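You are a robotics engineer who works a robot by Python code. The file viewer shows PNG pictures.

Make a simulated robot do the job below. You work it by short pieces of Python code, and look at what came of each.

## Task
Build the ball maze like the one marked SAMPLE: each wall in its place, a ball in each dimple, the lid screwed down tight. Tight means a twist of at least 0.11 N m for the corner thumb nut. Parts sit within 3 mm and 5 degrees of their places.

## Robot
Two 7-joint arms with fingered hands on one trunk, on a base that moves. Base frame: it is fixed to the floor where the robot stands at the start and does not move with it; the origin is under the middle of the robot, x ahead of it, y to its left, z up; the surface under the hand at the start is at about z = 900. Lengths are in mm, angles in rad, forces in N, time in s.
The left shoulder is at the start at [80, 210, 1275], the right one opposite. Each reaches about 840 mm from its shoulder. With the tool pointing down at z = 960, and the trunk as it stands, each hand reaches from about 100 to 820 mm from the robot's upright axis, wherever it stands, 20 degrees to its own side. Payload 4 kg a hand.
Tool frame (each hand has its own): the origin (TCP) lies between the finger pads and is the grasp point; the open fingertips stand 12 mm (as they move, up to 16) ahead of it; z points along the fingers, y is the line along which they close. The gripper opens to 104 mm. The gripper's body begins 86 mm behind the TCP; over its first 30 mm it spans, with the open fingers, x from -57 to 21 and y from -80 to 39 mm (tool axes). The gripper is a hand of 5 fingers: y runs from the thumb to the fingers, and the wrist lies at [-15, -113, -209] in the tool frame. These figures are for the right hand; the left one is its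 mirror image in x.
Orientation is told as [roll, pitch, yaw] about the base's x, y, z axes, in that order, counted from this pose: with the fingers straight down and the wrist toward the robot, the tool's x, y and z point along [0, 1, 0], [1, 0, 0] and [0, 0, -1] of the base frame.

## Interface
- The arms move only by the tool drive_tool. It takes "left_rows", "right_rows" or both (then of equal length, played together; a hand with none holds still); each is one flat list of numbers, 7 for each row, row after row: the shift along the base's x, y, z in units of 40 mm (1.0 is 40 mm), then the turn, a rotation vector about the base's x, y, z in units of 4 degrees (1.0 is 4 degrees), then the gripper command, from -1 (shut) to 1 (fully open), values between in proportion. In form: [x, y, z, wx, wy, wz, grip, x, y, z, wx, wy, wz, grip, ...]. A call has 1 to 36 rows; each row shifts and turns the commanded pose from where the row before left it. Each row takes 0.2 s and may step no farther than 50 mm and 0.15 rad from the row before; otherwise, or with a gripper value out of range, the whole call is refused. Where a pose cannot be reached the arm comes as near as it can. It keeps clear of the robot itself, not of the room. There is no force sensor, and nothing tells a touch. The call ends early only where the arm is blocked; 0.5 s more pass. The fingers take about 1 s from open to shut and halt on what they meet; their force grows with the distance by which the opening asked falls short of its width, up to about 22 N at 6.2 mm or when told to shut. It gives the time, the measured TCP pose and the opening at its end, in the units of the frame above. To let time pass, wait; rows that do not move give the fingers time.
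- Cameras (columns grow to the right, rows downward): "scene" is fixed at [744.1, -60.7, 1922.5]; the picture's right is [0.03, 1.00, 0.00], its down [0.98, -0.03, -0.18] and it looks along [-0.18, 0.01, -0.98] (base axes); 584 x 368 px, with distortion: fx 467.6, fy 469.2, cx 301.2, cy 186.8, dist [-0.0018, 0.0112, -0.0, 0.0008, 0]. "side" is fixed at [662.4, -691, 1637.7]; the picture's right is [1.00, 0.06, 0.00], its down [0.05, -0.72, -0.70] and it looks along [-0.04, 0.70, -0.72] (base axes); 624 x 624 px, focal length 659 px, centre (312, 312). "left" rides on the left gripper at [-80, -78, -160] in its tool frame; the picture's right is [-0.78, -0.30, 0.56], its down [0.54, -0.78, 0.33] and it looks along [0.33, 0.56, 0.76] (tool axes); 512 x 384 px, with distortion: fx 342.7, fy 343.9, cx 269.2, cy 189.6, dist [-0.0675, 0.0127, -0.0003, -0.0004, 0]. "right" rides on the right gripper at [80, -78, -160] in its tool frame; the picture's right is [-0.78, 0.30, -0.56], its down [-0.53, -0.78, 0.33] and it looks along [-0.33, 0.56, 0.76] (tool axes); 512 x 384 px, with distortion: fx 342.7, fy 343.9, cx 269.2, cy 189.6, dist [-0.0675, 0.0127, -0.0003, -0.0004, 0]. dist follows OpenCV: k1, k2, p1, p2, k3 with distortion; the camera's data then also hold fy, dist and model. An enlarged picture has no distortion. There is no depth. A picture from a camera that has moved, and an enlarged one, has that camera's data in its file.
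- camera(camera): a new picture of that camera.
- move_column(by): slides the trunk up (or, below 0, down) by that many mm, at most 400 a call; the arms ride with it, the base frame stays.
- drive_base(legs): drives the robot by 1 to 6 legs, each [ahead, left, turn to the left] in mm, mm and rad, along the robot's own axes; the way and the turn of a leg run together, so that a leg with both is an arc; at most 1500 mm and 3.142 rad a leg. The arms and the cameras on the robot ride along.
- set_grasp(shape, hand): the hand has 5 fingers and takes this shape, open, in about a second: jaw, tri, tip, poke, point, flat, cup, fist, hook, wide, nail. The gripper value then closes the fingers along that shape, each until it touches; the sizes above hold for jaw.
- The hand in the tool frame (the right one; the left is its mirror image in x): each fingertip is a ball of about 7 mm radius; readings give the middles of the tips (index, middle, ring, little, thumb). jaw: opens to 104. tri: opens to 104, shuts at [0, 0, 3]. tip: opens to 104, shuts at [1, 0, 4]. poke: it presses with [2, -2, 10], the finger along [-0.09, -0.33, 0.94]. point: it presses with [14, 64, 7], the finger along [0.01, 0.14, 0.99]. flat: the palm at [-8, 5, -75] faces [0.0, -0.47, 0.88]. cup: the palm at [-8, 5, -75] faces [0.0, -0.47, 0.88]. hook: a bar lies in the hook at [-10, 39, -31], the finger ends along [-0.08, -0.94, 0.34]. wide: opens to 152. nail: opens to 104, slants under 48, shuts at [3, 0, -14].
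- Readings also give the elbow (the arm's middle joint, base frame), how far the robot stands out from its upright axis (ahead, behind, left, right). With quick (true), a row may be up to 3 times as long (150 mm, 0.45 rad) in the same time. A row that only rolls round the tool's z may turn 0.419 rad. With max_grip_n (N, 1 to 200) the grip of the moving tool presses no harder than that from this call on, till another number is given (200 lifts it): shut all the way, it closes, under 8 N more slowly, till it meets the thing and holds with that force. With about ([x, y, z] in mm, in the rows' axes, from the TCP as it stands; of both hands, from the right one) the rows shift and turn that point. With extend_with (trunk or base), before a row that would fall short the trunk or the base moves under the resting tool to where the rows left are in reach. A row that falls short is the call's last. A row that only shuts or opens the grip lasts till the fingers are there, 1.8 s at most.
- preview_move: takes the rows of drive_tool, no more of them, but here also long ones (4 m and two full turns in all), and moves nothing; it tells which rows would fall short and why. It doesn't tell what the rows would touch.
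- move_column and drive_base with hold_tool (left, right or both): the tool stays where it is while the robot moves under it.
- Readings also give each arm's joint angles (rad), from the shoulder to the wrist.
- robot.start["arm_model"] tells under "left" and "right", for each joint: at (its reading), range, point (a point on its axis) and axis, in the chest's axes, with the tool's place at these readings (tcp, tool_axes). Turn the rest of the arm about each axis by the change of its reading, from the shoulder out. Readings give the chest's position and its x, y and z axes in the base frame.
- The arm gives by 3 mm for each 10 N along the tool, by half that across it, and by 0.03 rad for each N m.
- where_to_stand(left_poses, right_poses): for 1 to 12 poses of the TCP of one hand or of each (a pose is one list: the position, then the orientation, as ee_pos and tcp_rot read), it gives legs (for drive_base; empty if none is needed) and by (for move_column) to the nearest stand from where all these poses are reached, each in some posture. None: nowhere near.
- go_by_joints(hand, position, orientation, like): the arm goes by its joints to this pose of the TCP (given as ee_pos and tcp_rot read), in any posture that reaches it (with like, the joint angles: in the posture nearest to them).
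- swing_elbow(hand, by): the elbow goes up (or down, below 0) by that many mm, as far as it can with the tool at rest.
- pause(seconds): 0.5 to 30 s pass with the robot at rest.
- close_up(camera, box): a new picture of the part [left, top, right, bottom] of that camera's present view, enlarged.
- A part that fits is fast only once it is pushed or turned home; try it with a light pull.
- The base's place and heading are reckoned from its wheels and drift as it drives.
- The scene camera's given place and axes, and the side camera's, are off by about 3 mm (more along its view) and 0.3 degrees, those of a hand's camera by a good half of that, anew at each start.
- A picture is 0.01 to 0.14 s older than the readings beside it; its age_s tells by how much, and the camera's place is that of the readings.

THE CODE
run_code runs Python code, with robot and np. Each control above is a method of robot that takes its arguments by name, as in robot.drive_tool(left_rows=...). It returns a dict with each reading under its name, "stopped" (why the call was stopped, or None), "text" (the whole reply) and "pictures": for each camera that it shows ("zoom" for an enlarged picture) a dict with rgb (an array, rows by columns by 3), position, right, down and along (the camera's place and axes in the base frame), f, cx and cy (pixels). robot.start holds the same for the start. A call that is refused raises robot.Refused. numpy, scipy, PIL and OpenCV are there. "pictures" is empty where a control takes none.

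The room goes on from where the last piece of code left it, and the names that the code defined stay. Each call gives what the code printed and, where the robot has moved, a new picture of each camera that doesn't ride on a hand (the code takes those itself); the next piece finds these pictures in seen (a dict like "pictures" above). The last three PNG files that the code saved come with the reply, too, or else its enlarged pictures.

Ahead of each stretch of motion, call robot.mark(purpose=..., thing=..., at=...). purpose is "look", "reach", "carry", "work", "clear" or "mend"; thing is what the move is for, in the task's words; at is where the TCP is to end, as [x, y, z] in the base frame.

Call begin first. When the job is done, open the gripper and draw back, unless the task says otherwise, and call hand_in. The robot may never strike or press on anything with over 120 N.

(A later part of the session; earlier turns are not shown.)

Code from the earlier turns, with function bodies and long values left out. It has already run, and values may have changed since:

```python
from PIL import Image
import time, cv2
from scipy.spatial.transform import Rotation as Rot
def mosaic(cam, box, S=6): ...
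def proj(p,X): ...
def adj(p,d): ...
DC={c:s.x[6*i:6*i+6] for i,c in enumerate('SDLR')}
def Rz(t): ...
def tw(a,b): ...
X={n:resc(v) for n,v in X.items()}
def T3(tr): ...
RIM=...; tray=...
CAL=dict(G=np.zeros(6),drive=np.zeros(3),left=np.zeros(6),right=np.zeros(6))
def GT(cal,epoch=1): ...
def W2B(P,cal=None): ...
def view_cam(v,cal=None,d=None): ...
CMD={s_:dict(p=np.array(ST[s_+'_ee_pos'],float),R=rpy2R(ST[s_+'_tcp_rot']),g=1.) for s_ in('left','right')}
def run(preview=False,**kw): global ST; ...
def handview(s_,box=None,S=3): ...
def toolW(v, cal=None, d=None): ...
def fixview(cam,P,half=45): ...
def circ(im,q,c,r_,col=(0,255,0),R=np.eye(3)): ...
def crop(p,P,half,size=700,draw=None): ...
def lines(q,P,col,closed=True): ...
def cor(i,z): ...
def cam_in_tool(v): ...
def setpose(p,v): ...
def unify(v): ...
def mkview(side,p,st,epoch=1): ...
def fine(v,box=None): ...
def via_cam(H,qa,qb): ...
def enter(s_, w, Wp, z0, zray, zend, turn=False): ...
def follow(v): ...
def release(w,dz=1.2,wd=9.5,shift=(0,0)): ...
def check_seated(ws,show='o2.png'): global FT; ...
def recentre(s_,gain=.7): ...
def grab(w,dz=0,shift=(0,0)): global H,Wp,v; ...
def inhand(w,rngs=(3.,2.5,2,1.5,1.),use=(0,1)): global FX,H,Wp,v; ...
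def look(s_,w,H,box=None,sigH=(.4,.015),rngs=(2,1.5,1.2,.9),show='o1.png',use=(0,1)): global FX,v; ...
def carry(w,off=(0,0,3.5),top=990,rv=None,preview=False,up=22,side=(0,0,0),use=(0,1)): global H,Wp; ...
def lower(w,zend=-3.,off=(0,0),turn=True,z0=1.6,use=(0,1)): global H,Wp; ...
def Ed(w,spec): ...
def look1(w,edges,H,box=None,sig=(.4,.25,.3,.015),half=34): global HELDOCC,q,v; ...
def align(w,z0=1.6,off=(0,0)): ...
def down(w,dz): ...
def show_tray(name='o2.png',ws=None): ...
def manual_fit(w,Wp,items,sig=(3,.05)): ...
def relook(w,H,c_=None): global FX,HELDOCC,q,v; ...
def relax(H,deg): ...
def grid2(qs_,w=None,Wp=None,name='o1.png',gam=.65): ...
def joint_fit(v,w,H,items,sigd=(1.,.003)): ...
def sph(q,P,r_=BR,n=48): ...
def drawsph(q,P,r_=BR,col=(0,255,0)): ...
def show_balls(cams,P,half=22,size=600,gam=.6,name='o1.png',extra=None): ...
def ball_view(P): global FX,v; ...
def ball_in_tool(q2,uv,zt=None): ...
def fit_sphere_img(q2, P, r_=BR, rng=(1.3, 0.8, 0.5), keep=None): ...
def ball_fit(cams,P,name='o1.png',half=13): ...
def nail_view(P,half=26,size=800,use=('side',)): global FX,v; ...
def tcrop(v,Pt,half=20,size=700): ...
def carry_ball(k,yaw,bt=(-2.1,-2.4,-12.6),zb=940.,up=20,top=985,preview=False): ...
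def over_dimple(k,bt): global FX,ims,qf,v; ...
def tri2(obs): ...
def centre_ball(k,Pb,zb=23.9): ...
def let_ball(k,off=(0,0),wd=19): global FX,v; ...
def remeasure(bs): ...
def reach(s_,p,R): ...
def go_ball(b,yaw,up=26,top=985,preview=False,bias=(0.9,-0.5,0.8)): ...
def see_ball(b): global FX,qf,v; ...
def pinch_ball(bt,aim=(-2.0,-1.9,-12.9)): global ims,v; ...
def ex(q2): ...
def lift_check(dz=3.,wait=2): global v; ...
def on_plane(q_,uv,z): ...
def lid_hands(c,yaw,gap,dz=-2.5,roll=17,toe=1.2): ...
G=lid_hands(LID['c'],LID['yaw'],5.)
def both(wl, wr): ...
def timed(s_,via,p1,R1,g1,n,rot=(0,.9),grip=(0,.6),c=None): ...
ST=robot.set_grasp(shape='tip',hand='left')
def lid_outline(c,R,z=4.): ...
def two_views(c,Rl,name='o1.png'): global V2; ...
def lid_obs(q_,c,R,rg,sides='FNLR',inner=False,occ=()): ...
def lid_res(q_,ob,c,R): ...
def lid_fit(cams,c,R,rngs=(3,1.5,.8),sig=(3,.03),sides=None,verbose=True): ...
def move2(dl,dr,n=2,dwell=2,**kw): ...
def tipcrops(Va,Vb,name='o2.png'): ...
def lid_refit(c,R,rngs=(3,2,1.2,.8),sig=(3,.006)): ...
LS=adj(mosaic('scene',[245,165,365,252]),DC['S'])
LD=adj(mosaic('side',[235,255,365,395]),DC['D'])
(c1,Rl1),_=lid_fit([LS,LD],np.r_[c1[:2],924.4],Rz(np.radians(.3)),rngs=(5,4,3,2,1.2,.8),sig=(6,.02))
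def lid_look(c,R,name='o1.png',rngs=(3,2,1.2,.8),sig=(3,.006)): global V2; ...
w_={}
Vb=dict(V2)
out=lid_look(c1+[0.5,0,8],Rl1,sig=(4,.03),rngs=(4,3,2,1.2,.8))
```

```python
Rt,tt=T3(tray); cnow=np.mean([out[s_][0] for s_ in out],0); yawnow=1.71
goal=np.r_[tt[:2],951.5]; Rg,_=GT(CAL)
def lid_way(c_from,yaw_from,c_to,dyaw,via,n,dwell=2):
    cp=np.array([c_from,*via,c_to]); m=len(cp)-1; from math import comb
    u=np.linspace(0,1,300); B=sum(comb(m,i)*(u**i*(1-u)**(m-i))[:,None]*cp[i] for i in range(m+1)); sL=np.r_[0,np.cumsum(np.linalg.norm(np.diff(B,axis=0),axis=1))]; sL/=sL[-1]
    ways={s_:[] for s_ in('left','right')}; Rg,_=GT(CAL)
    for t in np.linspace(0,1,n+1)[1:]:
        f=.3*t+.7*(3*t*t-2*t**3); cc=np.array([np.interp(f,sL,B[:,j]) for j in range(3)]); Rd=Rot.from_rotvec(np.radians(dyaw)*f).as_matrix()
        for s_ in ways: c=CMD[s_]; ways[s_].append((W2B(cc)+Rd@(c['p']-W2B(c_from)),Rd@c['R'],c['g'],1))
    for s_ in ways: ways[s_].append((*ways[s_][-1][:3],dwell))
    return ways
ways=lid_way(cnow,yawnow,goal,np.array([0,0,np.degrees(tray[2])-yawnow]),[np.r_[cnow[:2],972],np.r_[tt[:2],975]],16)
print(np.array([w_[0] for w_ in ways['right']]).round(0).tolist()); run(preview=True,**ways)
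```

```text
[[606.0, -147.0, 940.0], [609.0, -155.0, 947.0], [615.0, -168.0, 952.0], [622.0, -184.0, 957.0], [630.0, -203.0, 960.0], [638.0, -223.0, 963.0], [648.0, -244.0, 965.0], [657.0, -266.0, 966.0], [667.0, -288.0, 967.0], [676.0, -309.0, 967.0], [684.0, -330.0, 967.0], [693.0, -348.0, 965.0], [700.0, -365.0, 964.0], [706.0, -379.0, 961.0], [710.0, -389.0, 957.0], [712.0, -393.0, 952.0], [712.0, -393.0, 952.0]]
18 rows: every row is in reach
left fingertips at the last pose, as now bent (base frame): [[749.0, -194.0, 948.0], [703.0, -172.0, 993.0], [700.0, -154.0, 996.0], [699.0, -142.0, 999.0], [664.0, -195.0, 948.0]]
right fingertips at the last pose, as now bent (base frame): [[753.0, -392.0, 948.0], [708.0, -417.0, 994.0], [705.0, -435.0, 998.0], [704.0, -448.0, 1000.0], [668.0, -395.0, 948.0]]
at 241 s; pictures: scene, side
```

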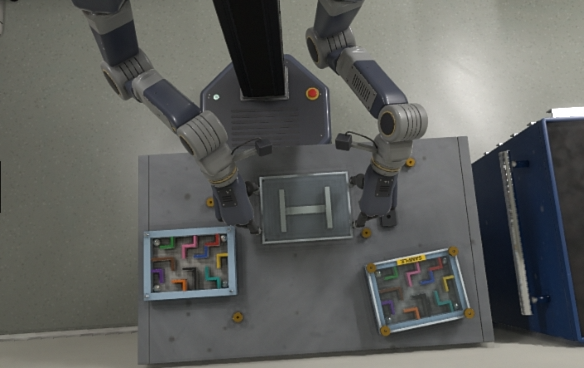

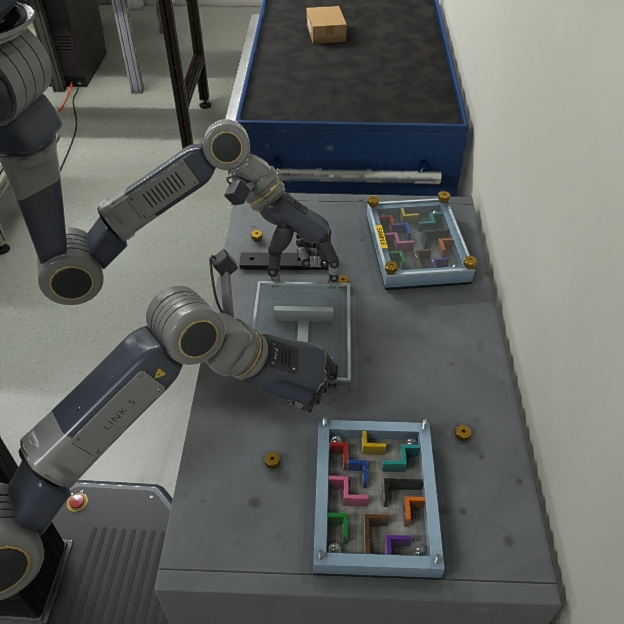

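```python
robot.mark(purpose='carry',thing='lid',at=ways['left'][-1][0].round(1).tolist())
run(**ways,max_grip_n=1)
Vb=dict(V2); out=lid_look(goal,Rt,sig=(4,.02),rngs=(2.5,2,1.2,.8)); tipcrops(Vb,V2)
```

```text
left t 244.9 pos [ 706.8 -192.9  949.1] rot [-17.02  -0.06   0.86] err [ 0.66  1.23 -0.64] [-0.06 -0.1  -0.15] w 69.5 tips [0.3, 42.1, 4.4] [-0.1, -43.5, 3.4] elbow [332.5, -45.4, 1007.5] q [-0.62  0.52  0.3   1.49 -0.12 -1.29  0.41] chest [152.7, -172.5, 1275.8]  
right t 244.9 pos [ 711.8 -397.6  951.7] rot [16.9   0.11  2.01] err [-0.09 -4.31 -0.58] [-0.15  0.07  0.15] w 68.9 tips [-0.6, 40.9, 4.1] [1.1, -43.7, 3.0] elbow [331.5, -475.3, 1009.8] q [ 0.65  0.53 -0.56  1.55  0.58 -1.35  0.07] chest [152.7, -172.5, 1275.8]  
moved [-1.66 -0.24  2.82] [-0.38  2.2  -0.14] [{'F': 43, 'N': 24, 'L': 47}] rms [0.02] sd [0.06 0.21 1.35 0.15 1.1  0.15]
left TCP in lid [  2.05 101.16  -5.23] tool rpy in lid [-16.77  -2.25  -0.48] lid [ 710.18 -293.88  954.32] [-0.35  2.21  1.36]
moved [-0.45 -1.2   0.44] [-0.67  0.43 -0.42] [{'F': 45, 'N': 28, 'R': 45}] rms [0.02] sd [0.05 0.11 0.79 0.11 0.66 0.07]
right TCP in lid [   0.27 -102.2    -2.04] tool rpy in lid [17.55 -0.38  0.91] lid [ 711.39 -294.84  951.94] [-0.66  0.44  1.08]
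left tips in lid [[44.3, 99.8, -7.9], [-41.3, 100.4, -10.2]]
right tips in lid [[41.2, -100.9, -5.9], [-43.4, -100.9, -4.9]]
at 245 s; pictures: scene, side, o1.png, o2.png
```

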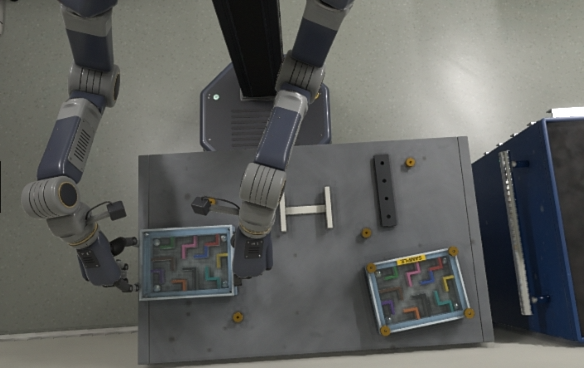

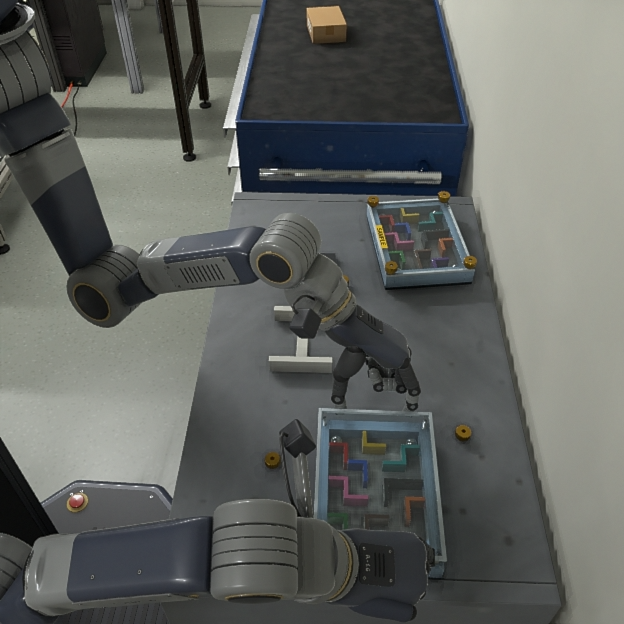

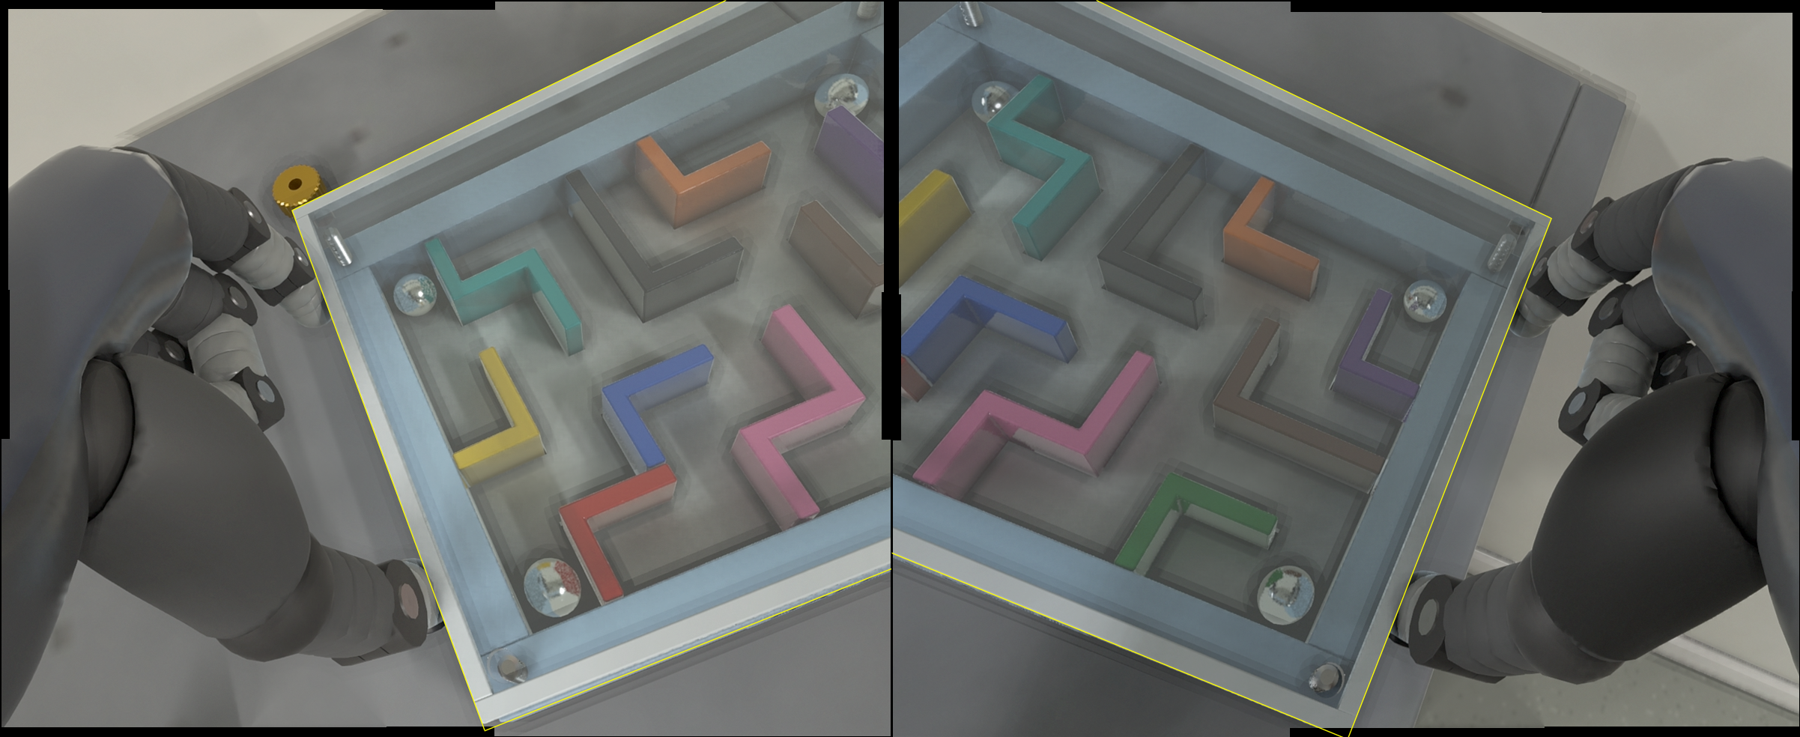

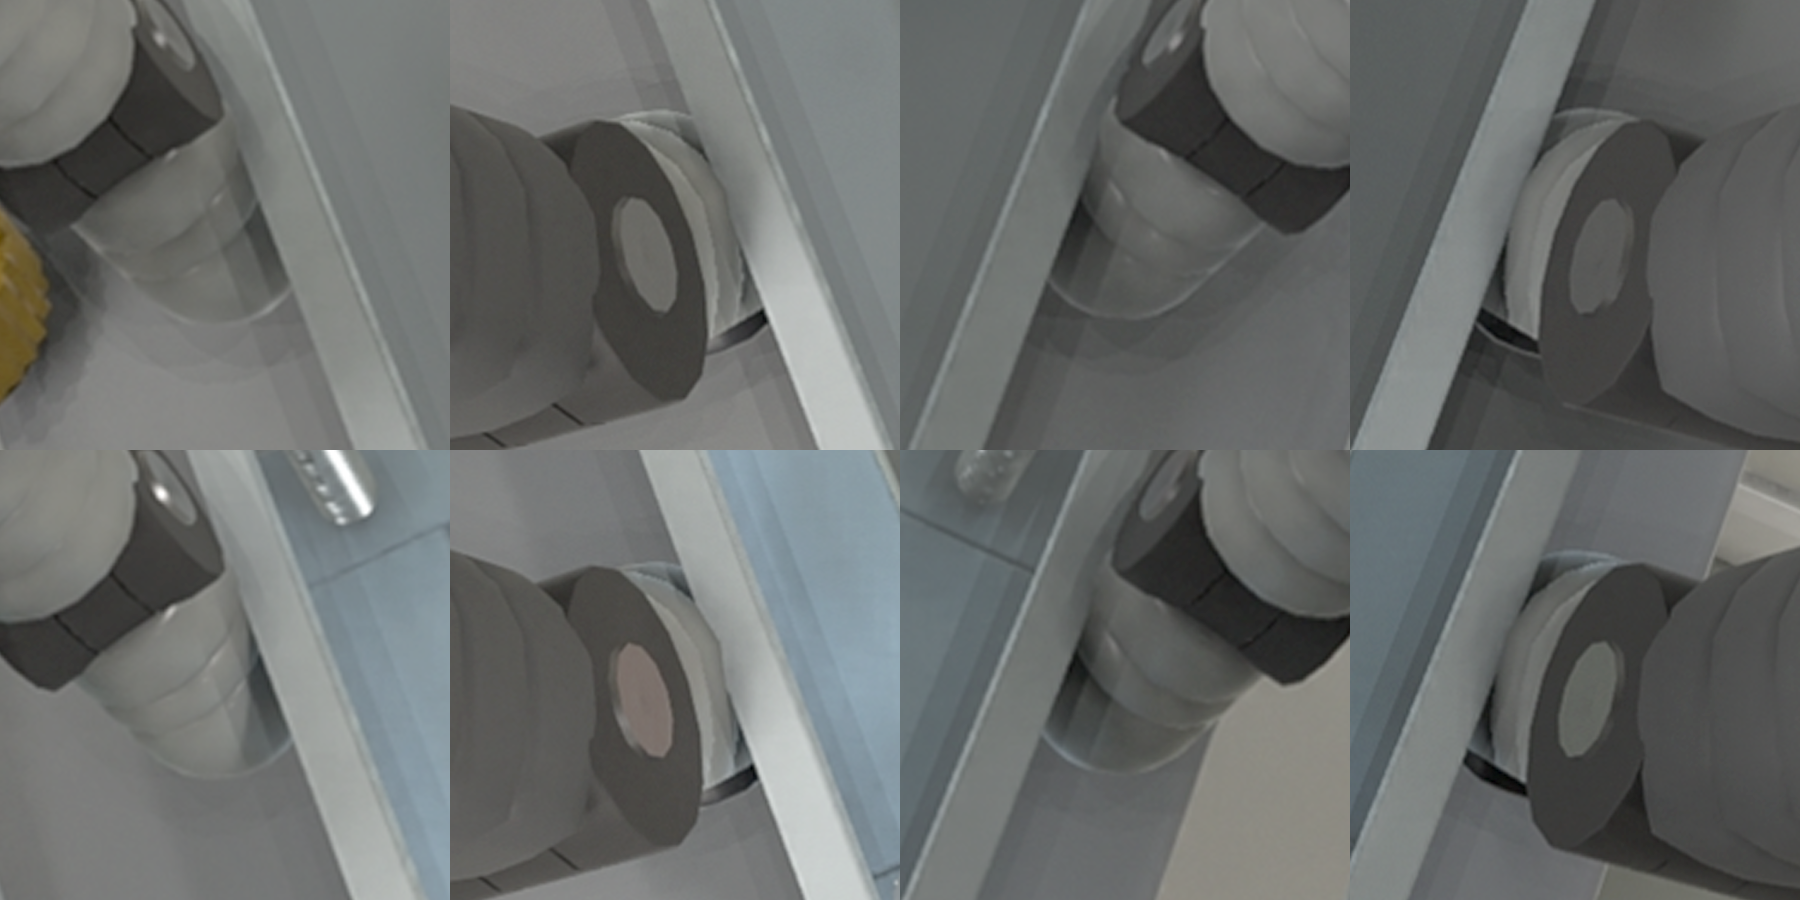

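```python
print(RIM)
LS=adj(mosaic('scene',[132,220,242,305]),DC['S']); LD=adj(mosaic('side',[305,395,455,585]),DC['D'])
(c2,Rl2),obs=lid_fit([LS,LD],goal+[-.3,-.7,0],Rz(np.radians(1.25)),rngs=(1.5,1.2,.8),sig=(2,.006)); print(Rt.T@(c2-tt),np.degrees(Rot.from_matrix(Rt.T@Rl2).as_rotvec()))
STUD={'FL':(63.5,87.5),'NL':(-63.5,87.5),'FR':(63.5,-87.5),'NR':(-63.5,-87.5)}; ZS=946.
def corner_pics(cams,c,R,name='o1.png',half=12,size=450):
    rows=[]
    for row in cams:
        ims=[]
        for q_,k in row:
            P=np.r_[tw(*STUD[k]),ZS]; q2=crop(q_,P,half,size); q2['rgb']=(255*(q2['rgb']/255.)**.8).astype(np.uint8)
            circ(q2['rgb'],q2,P,1.5,(255,0,0)); circ(q2['rgb'],q2,np.r_[P[:2],929.9],2.5,(255,0,255))
            if c is not None:
                for z in(0,4): circ(q2['rgb'],q2,c+R@np.r_[STUD[k],z],3.2,(0,255,0) if z else (0,255,255),R)
                lines(q2,lid_outline(c,R),(255,255,0))
            cv2.putText(q2['rgb'],k,(5,20),0,.6,(255,255,0)); ims.append(q2['rgb'])
        rows.append(np.hstack(ims))
    Image.fromarray(np.vstack(rows)).save(name)
corner_pics([[(LS,k) for k in STUD],[(LD,k) for k in STUD]],c2,Rl2)
```

```text
[71.46 95.56 57.59 81.46 17.73]
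moved [-0.33  0.38  0.07] [-0.41  0.29 -0.09] [{'F': 63, 'N': 63, 'L': 26, 'R': 42}, {'F': 63, 'N': 50, 'L': 47, 'R': 5}] rms [0.07, 0.05] sd [0.01 0.04 0.06 0.05 0.07 0.01]
[-0.64 -0.3  39.41] [-0.4   0.3  -0.35]
at 245 s; pictures: o1.png
```

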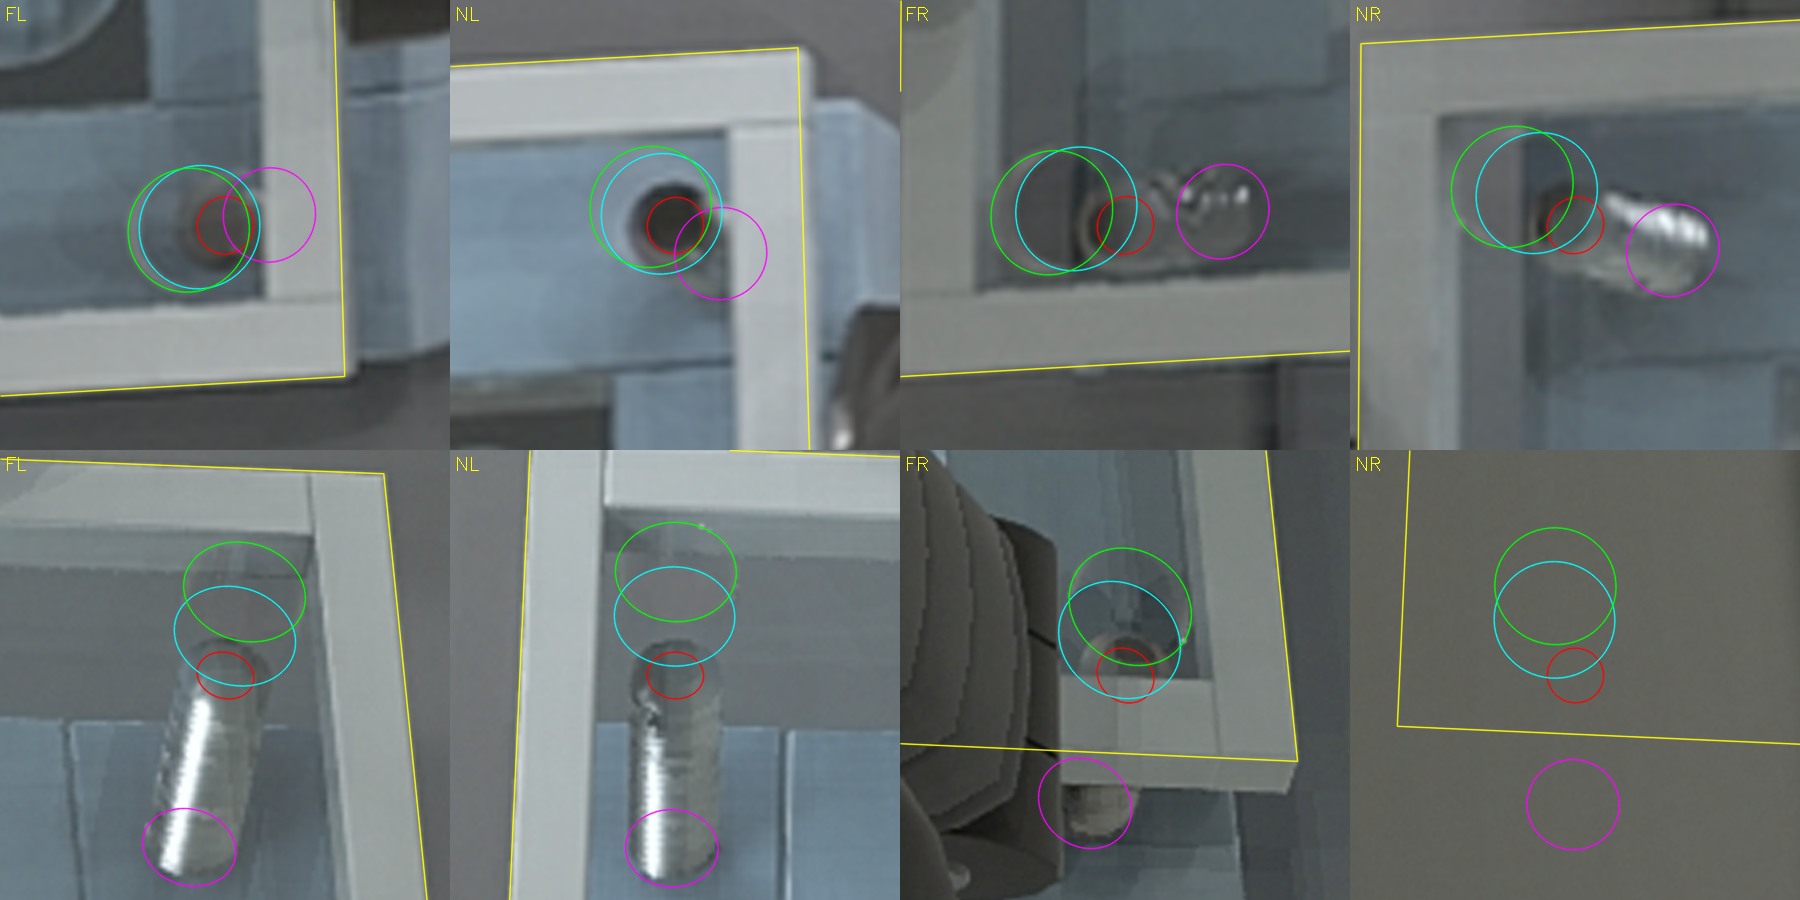

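```python
def lid_to(c_from,R_from,stops):
    # stops: list of (offset from the tray's middle [a,b], underside z, spread of each hand, rows)
    Rt,tt=T3(tray); Rg,_=GT(CAL); Rd=Rg.T@Rt@R_from.T@Rg; ways={s_:[] for s_ in('left','right')}
    for off,z,sp,n in stops:
        cc=np.r_[tw(*off),z]
        for s_,sg in(('left',1),('right',-1)):
            c=CMD[s_]; ways[s_].append((W2B(cc)+Rd@(c['p']-W2B(c_from))+Rg.T@Rt@[0,sg*sp,0],Rd@c['R'],c['g'],n))
    return ways
ways=lid_to(c2,Rl2,[((0,0),949.3,0,1),((0,0),949.3,0,1),((0,0),941.,0,3),((0,0),941.,0,2)])
robot.mark(purpose='carry',thing='lid',at=ways['left'][-1][0].round(1).tolist())
run(**ways,max_grip_n=1)
LS=adj(mosaic('scene',[132,220,242,305]),DC['S']); LD=adj(mosaic('side',[305,395,455,585]),DC['D'])
(c3,Rl3),obs=lid_fit([LS,LD],np.r_[tt[:2],941.],Rt,rngs=(1.5,1.2,.8),sig=(2,.006)); print(Rt.T@(c3-tt),np.degrees(Rot.from_matrix(Rt.T@Rl3).as_rotvec()))
ZS=947.; corner_pics([[(LS,k) for k in STUD],[(LD,k) for k in STUD]],c3,Rl3)
Vb=dict(V2); V2={s_:handview(s_,[120,60,512,384] if s_=='left' else [0,60,400,384],3) for s_ in('left','right')}; tipcrops(Vb,V2)
```

```text
left t 246.8 pos [ 708.5 -193.   939.4] rot [-16.33  -0.4    0.97] err [ 2.33  0.81 -0.47] [ 0.22 -0.14 -0.38] w 66.0 tips [-0.6, 42.1, 3.1] [-0.3, -42.2, 3.2] elbow [331.4, -44.5, 1005.8] q [-0.62  0.51  0.29  1.48 -0.13 -1.26  0.42] chest [152.6, -172.4, 1275.8]  
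right t 246.8 pos [ 713.5 -397.7  938.6] rot [17.3  -0.23  1.95] err [ 0.38 -4.76 -2.41] [-0.14  0.03 -0.26] w 69.6 tips [-0.3, 42.2, 4.4] [1.1, -43.7, 3.0] elbow [326.8, -469.9, 1003.4] q [ 0.65  0.51 -0.56  1.53  0.58 -1.31  0.04] chest [152.6, -172.4, 1275.8]  
moved [ 0.86 -0.58  0.28] [ 0.39 -0.07  0.  ] [{'F': 63, 'N': 63, 'L': 19, 'R': 43}, {'F': 63, 'N': 51, 'L': 46, 'R': 6}] rms [0.06, 0.09] sd [0.02 0.04 0.05 0.05 0.07 0.02]
[ 0.84 -0.6  29.12] [ 0.39 -0.08  0.  ]
at 247 s; pictures: scene, side, o1.png, o2.png
```

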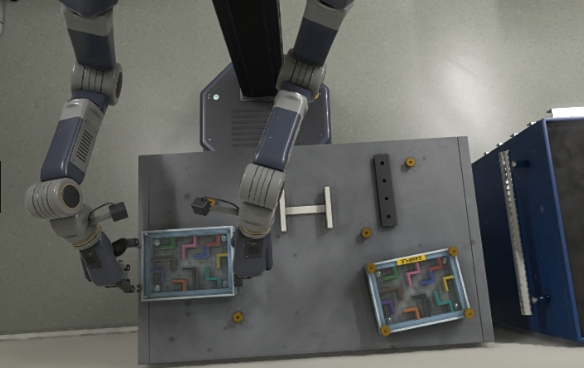

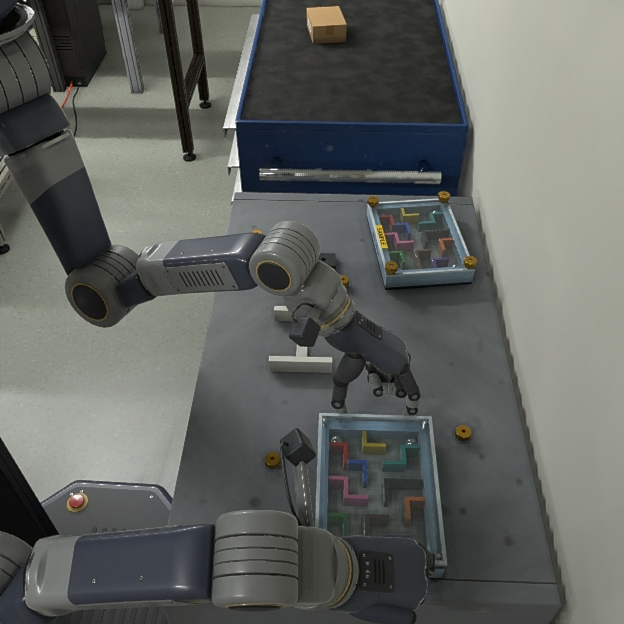

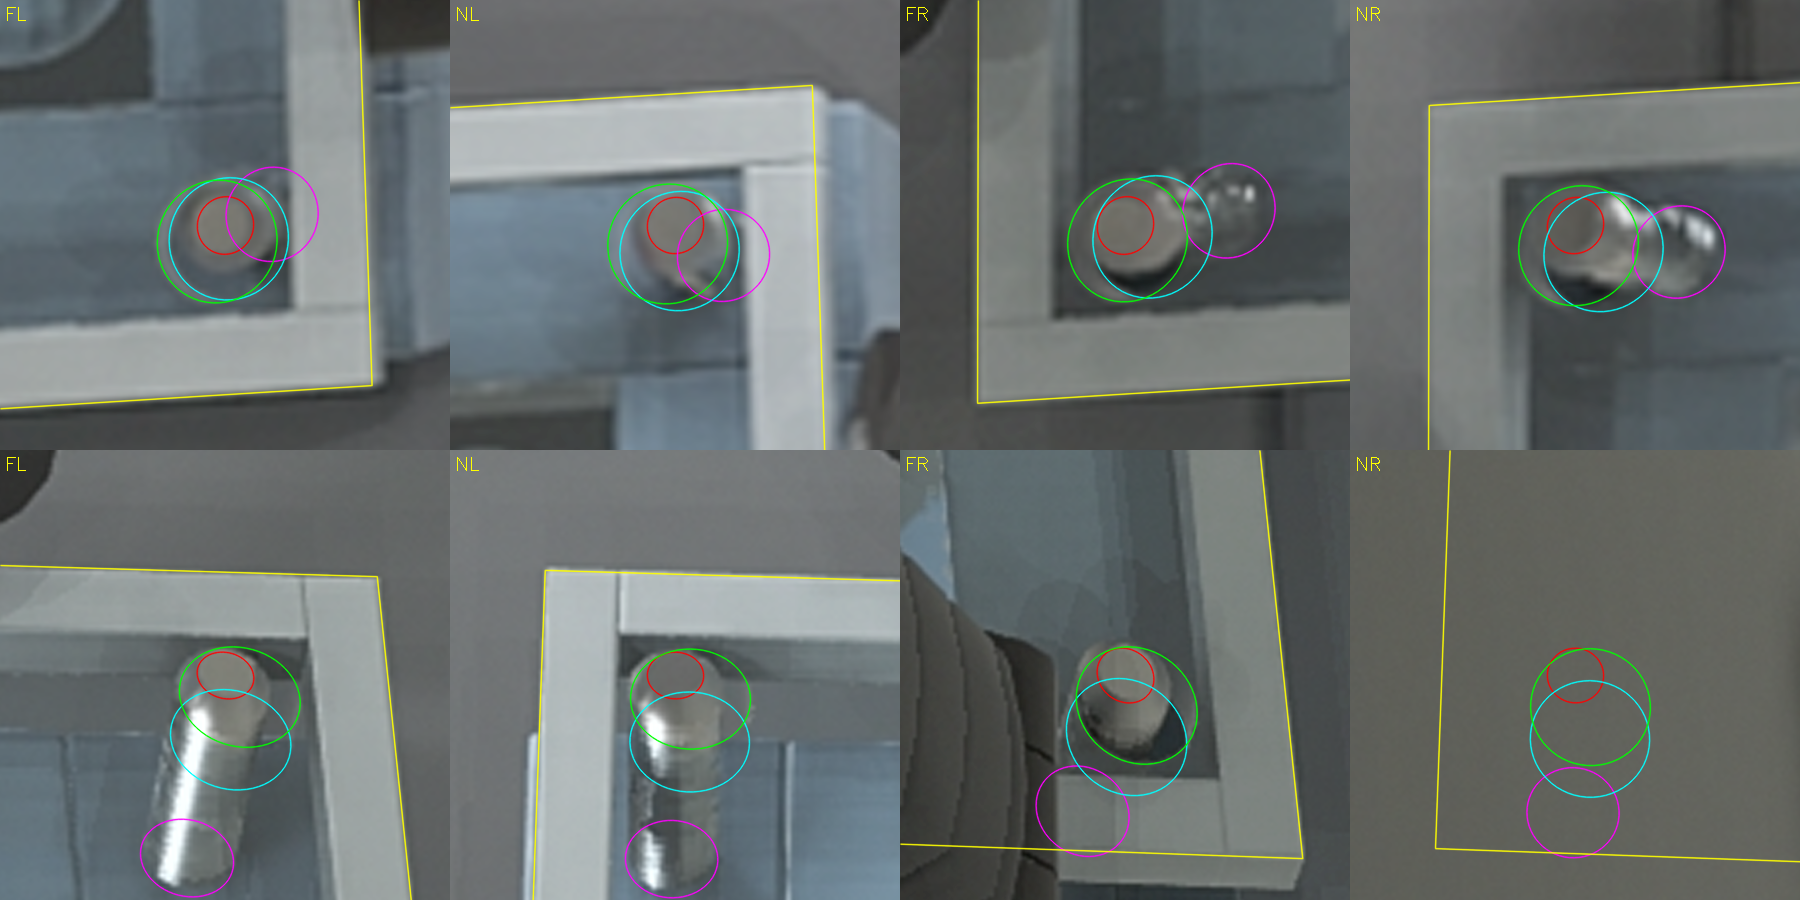

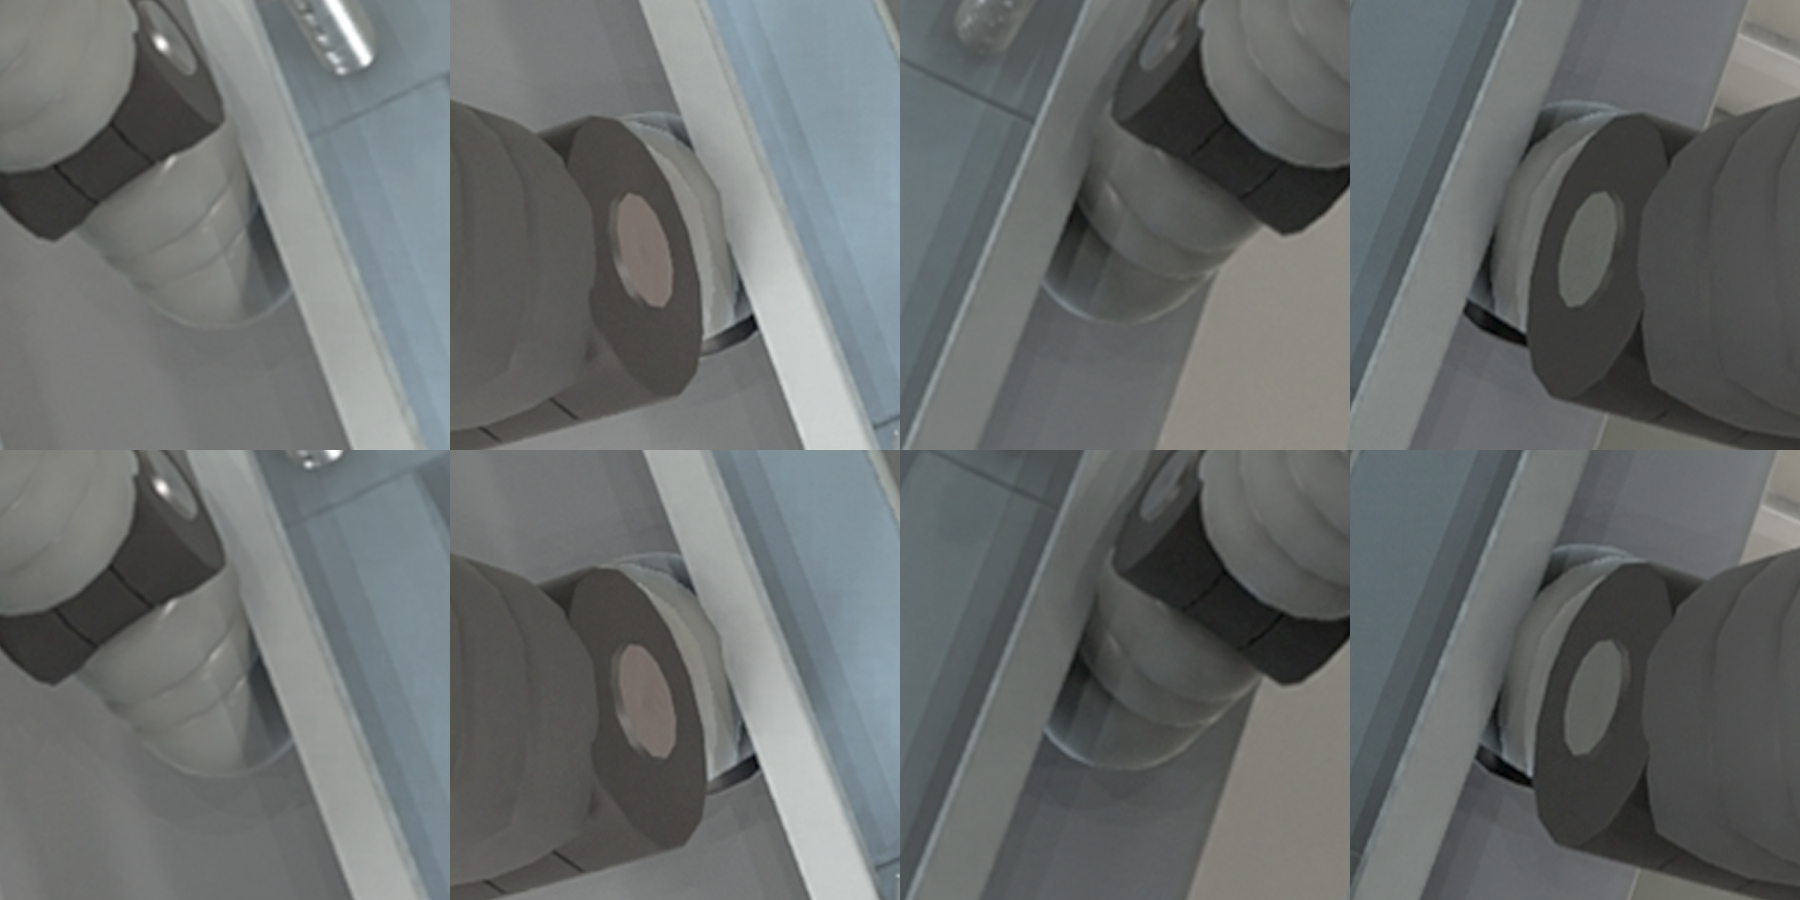

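```python
ways=lid_to(c3,Rl3,[((0.1,-.1),940.,1.0,1),((0.1,-.1),939.3,2.2,1),((0.1,-.1),938.,3.2,1),((0.1,-.1),936.,4.2,1),((0.1,-.1),935.,5.5,1),((0.1,-.1),935.,9.,1),((0.1,-.1),935.,9.,1)])
robot.mark(purpose='clear',thing='lid',at=ways['left'][-1][0].round(1).tolist())
run(**ways,max_grip_n=1)
LS=adj(mosaic('scene',[132,220,242,305]),DC['S']); LD=adj(mosaic('side',[305,395,455,585]),DC['D'])
(c4,Rl4),obs=lid_fit([LS,LD],np.r_[tt[:2],930.],Rt,rngs=(1.5,1.2,.8),sig=(2,.006)); print(Rt.T@(c4-tt),np.degrees(Rot.from_matrix(Rt.T@Rl4).as_rotvec()))
corner_pics([[(LS,k) for k in STUD],[(LD,k) for k in STUD]],c4,Rl4,half=16)
V2={s_:handview(s_,[120,60,512,384] if s_=='left' else [0,60,400,384],3) for s_ in('left','right')}
ims=[view_cam(V2[s_],d=V2[s_]['d'])['rgb'] for s_ in V2]; h=min(i.shape[0] for i in ims); Image.fromarray(np.hstack([i[:h] for i in ims])).save('o2.png')
```

```text
left t 249.3 pos [ 706.1 -184.1  933.8] rot [-17.19  -0.23   1.03] err [0.92 0.24 0.88] [-0.25 -0.05 -0.32] w 73.7 tips [0.0, 42.3, 3.8] [0.4, -43.5, 2.5] elbow [326.3, -32.6, 1001.0] q [-0.61  0.48  0.3   1.49 -0.1  -1.24  0.4 ] chest [152.5, -172.3, 1275.8]  
right t 249.3 pos [ 710.6 -401.5  934.3] rot [16.9  -0.34  1.89] err [-1.99 -0.04 -1.1 ] [-0.15 -0.17 -0.31] w 69.7 tips [-0.3, 42.2, 4.4] [1.1, -43.7, 3.0] elbow [322.5, -469.4, 1003.9] q [ 0.66  0.5  -0.56  1.52  0.58 -1.3   0.02] chest [152.5, -172.3, 1275.8]  
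moved [-0.01 -1.16  0.42] [ 0.31 -0.13  0.14] [{'F': 63, 'N': 63, 'L': 47, 'R': 47}, {'F': 63, 'N': 52, 'L': 44, 'R': 1}] rms [0.06, 0.05] sd [0.01 0.03 0.06 0.05 0.07 0.01]
[-0.04 -1.16 18.26] [ 0.31 -0.14  0.14]
at 249 s; pictures: scene, side, o1.png
```

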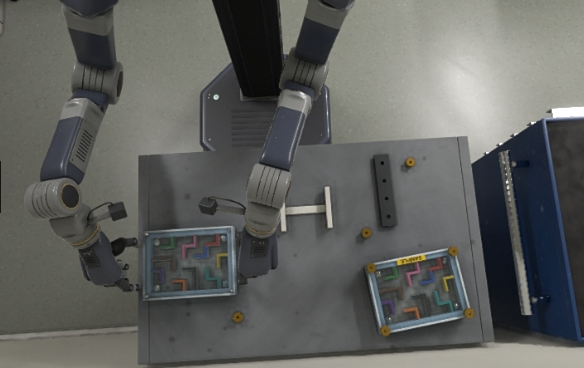

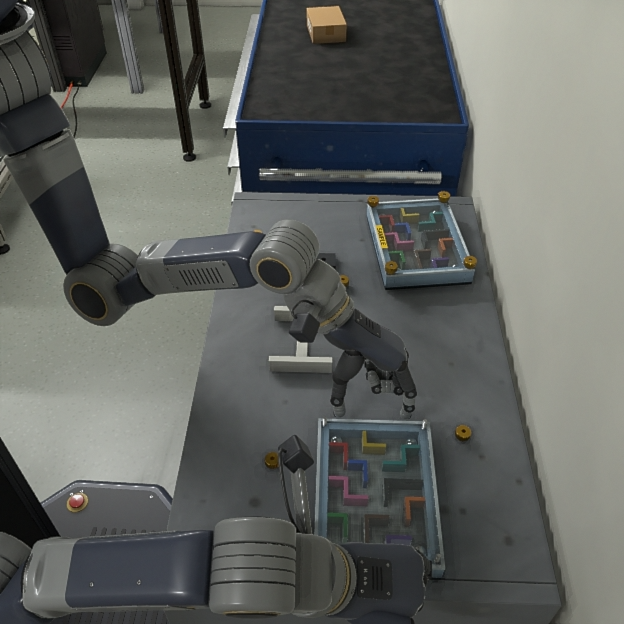

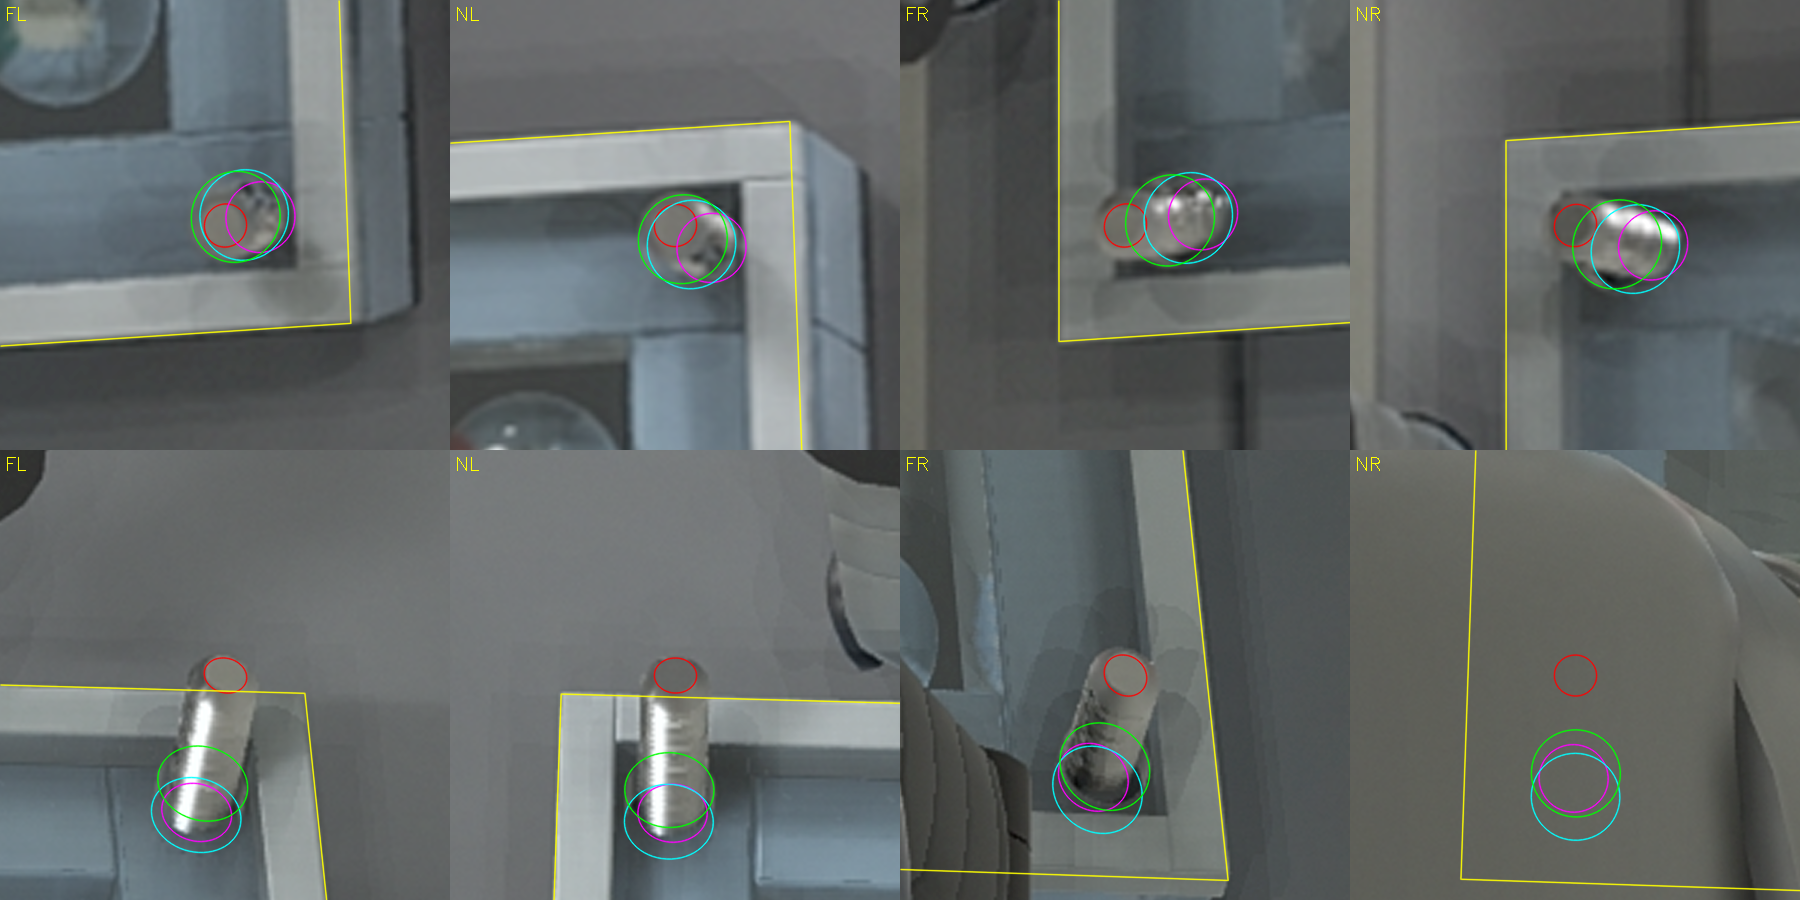

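View /workdir/runs/start0/o2.png

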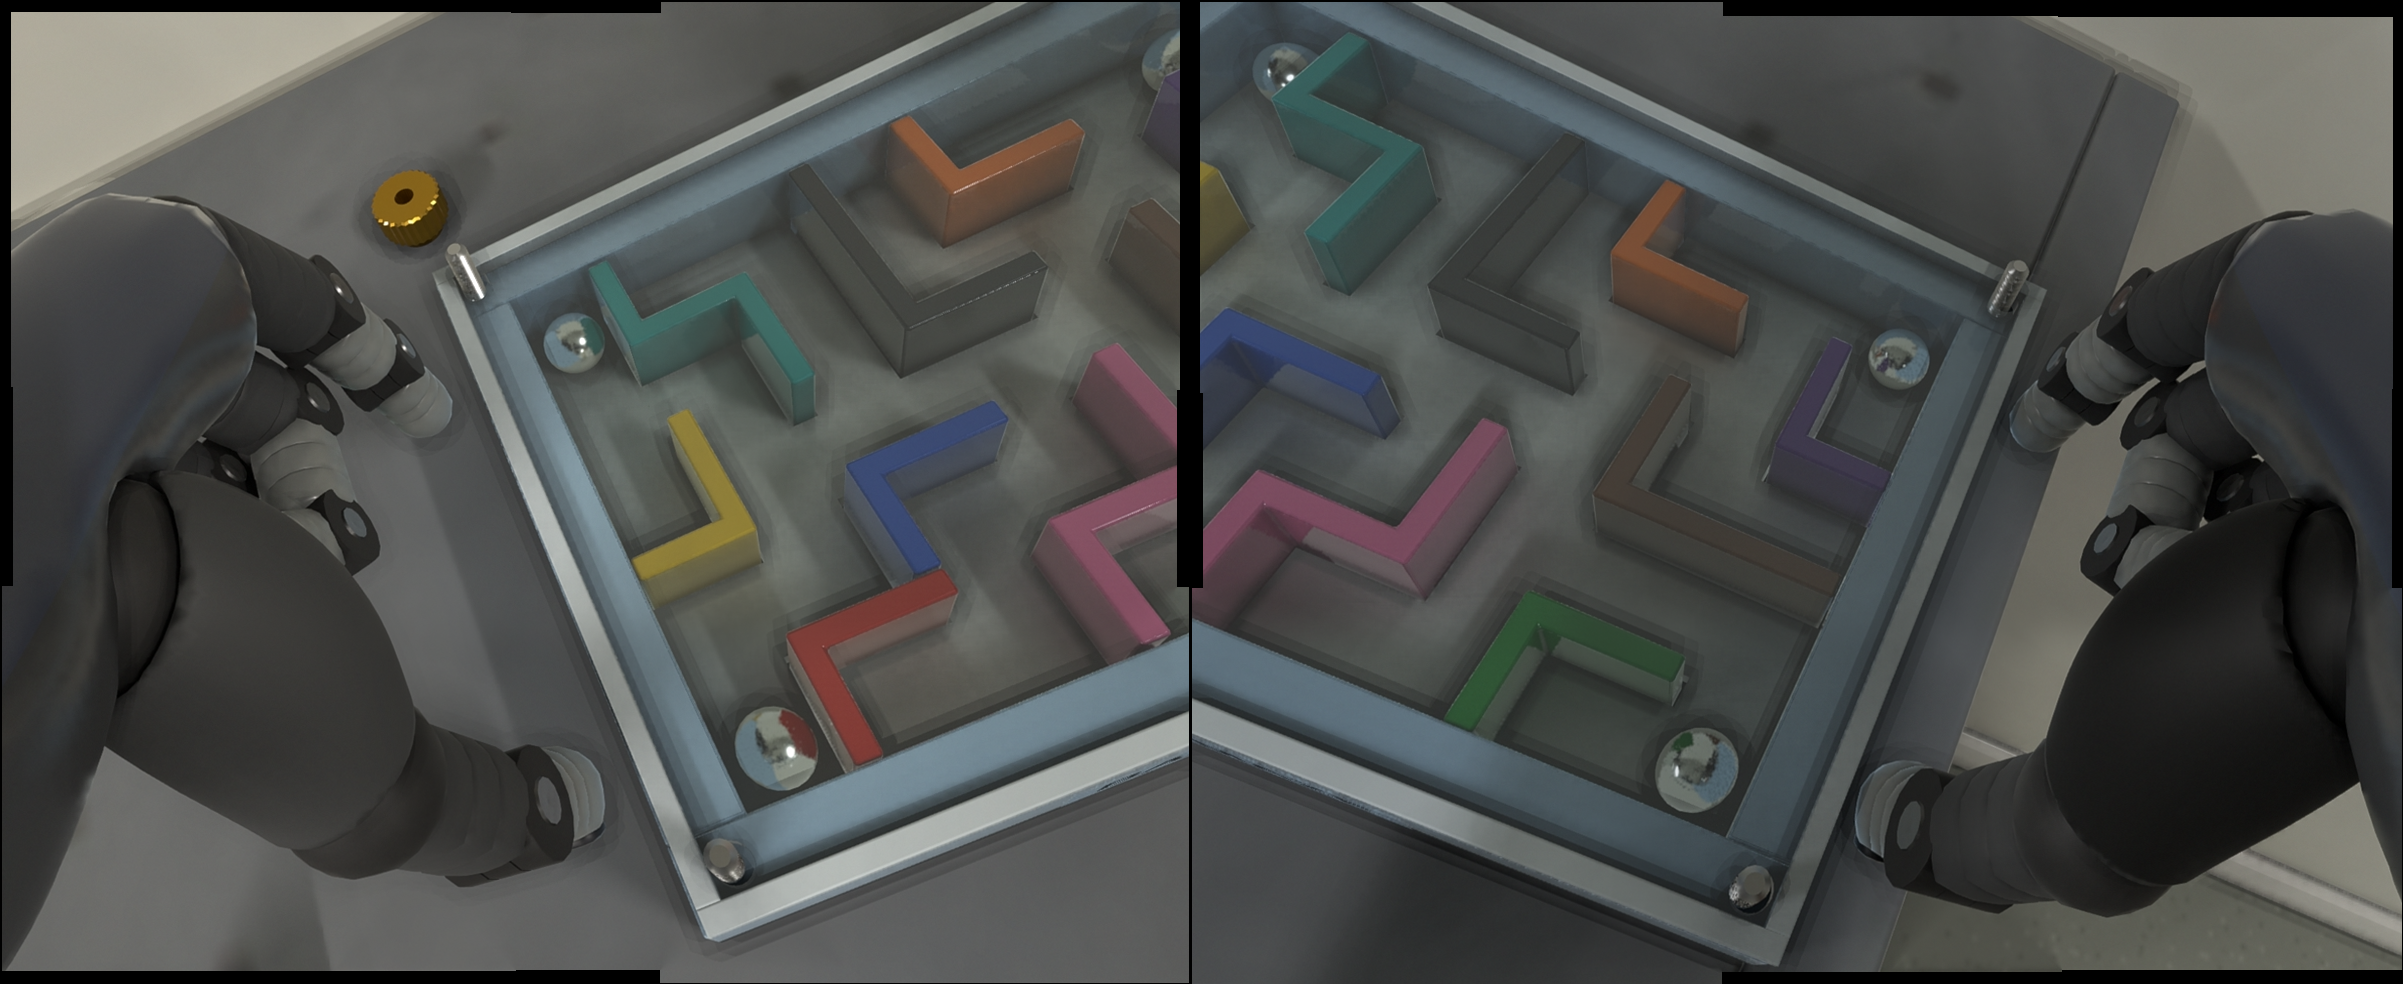

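```python
def nut_wire(q_,c,R=np.eye(3),col=(0,255,0)):
    # c: middle of the top face
    for r_,z in((10,0),(2.8,0),(10,-NB),(NC,-NH)): circ(q_['rgb'],q_,c+R@[0,0,z],r_,col if z==0 else (0,255,255),R)
NH,NB,NC=14.,11.,6.5
rows=[]
for cam in('side','scene'):
    ims=[]
    for k in('nB','nC','nD','s1'):
        q_=crop(fixview(cam,X[k]),X[k]-[0,0,5],17,450); q_['rgb']=(255*(q_['rgb']/255.)**.6).astype(np.uint8); nut_wire(q_,X[k]); ims.append(q_['rgb'])
    rows.append(np.hstack(ims))
Image.fromarray(np.vstack(rows)).save('o1.png')
vv=V2['left']; u=proj(view_cam(vv,d=vv['d']),X['nB'])[0]; q_=crop(fine(vv,[215,90,300,170]),X['nB']-[0,0,5],17,700); q_['rgb']=(255*(q_['rgb']/255.)**.6).astype(np.uint8); a=q_['rgb'].copy(); nut_wire(q_,X['nB']); Image.fromarray(np.hstack([a,q_['rgb']])).save('o2.png')
```

```text
at 249 s; pictures: o1.png, o2.png
```

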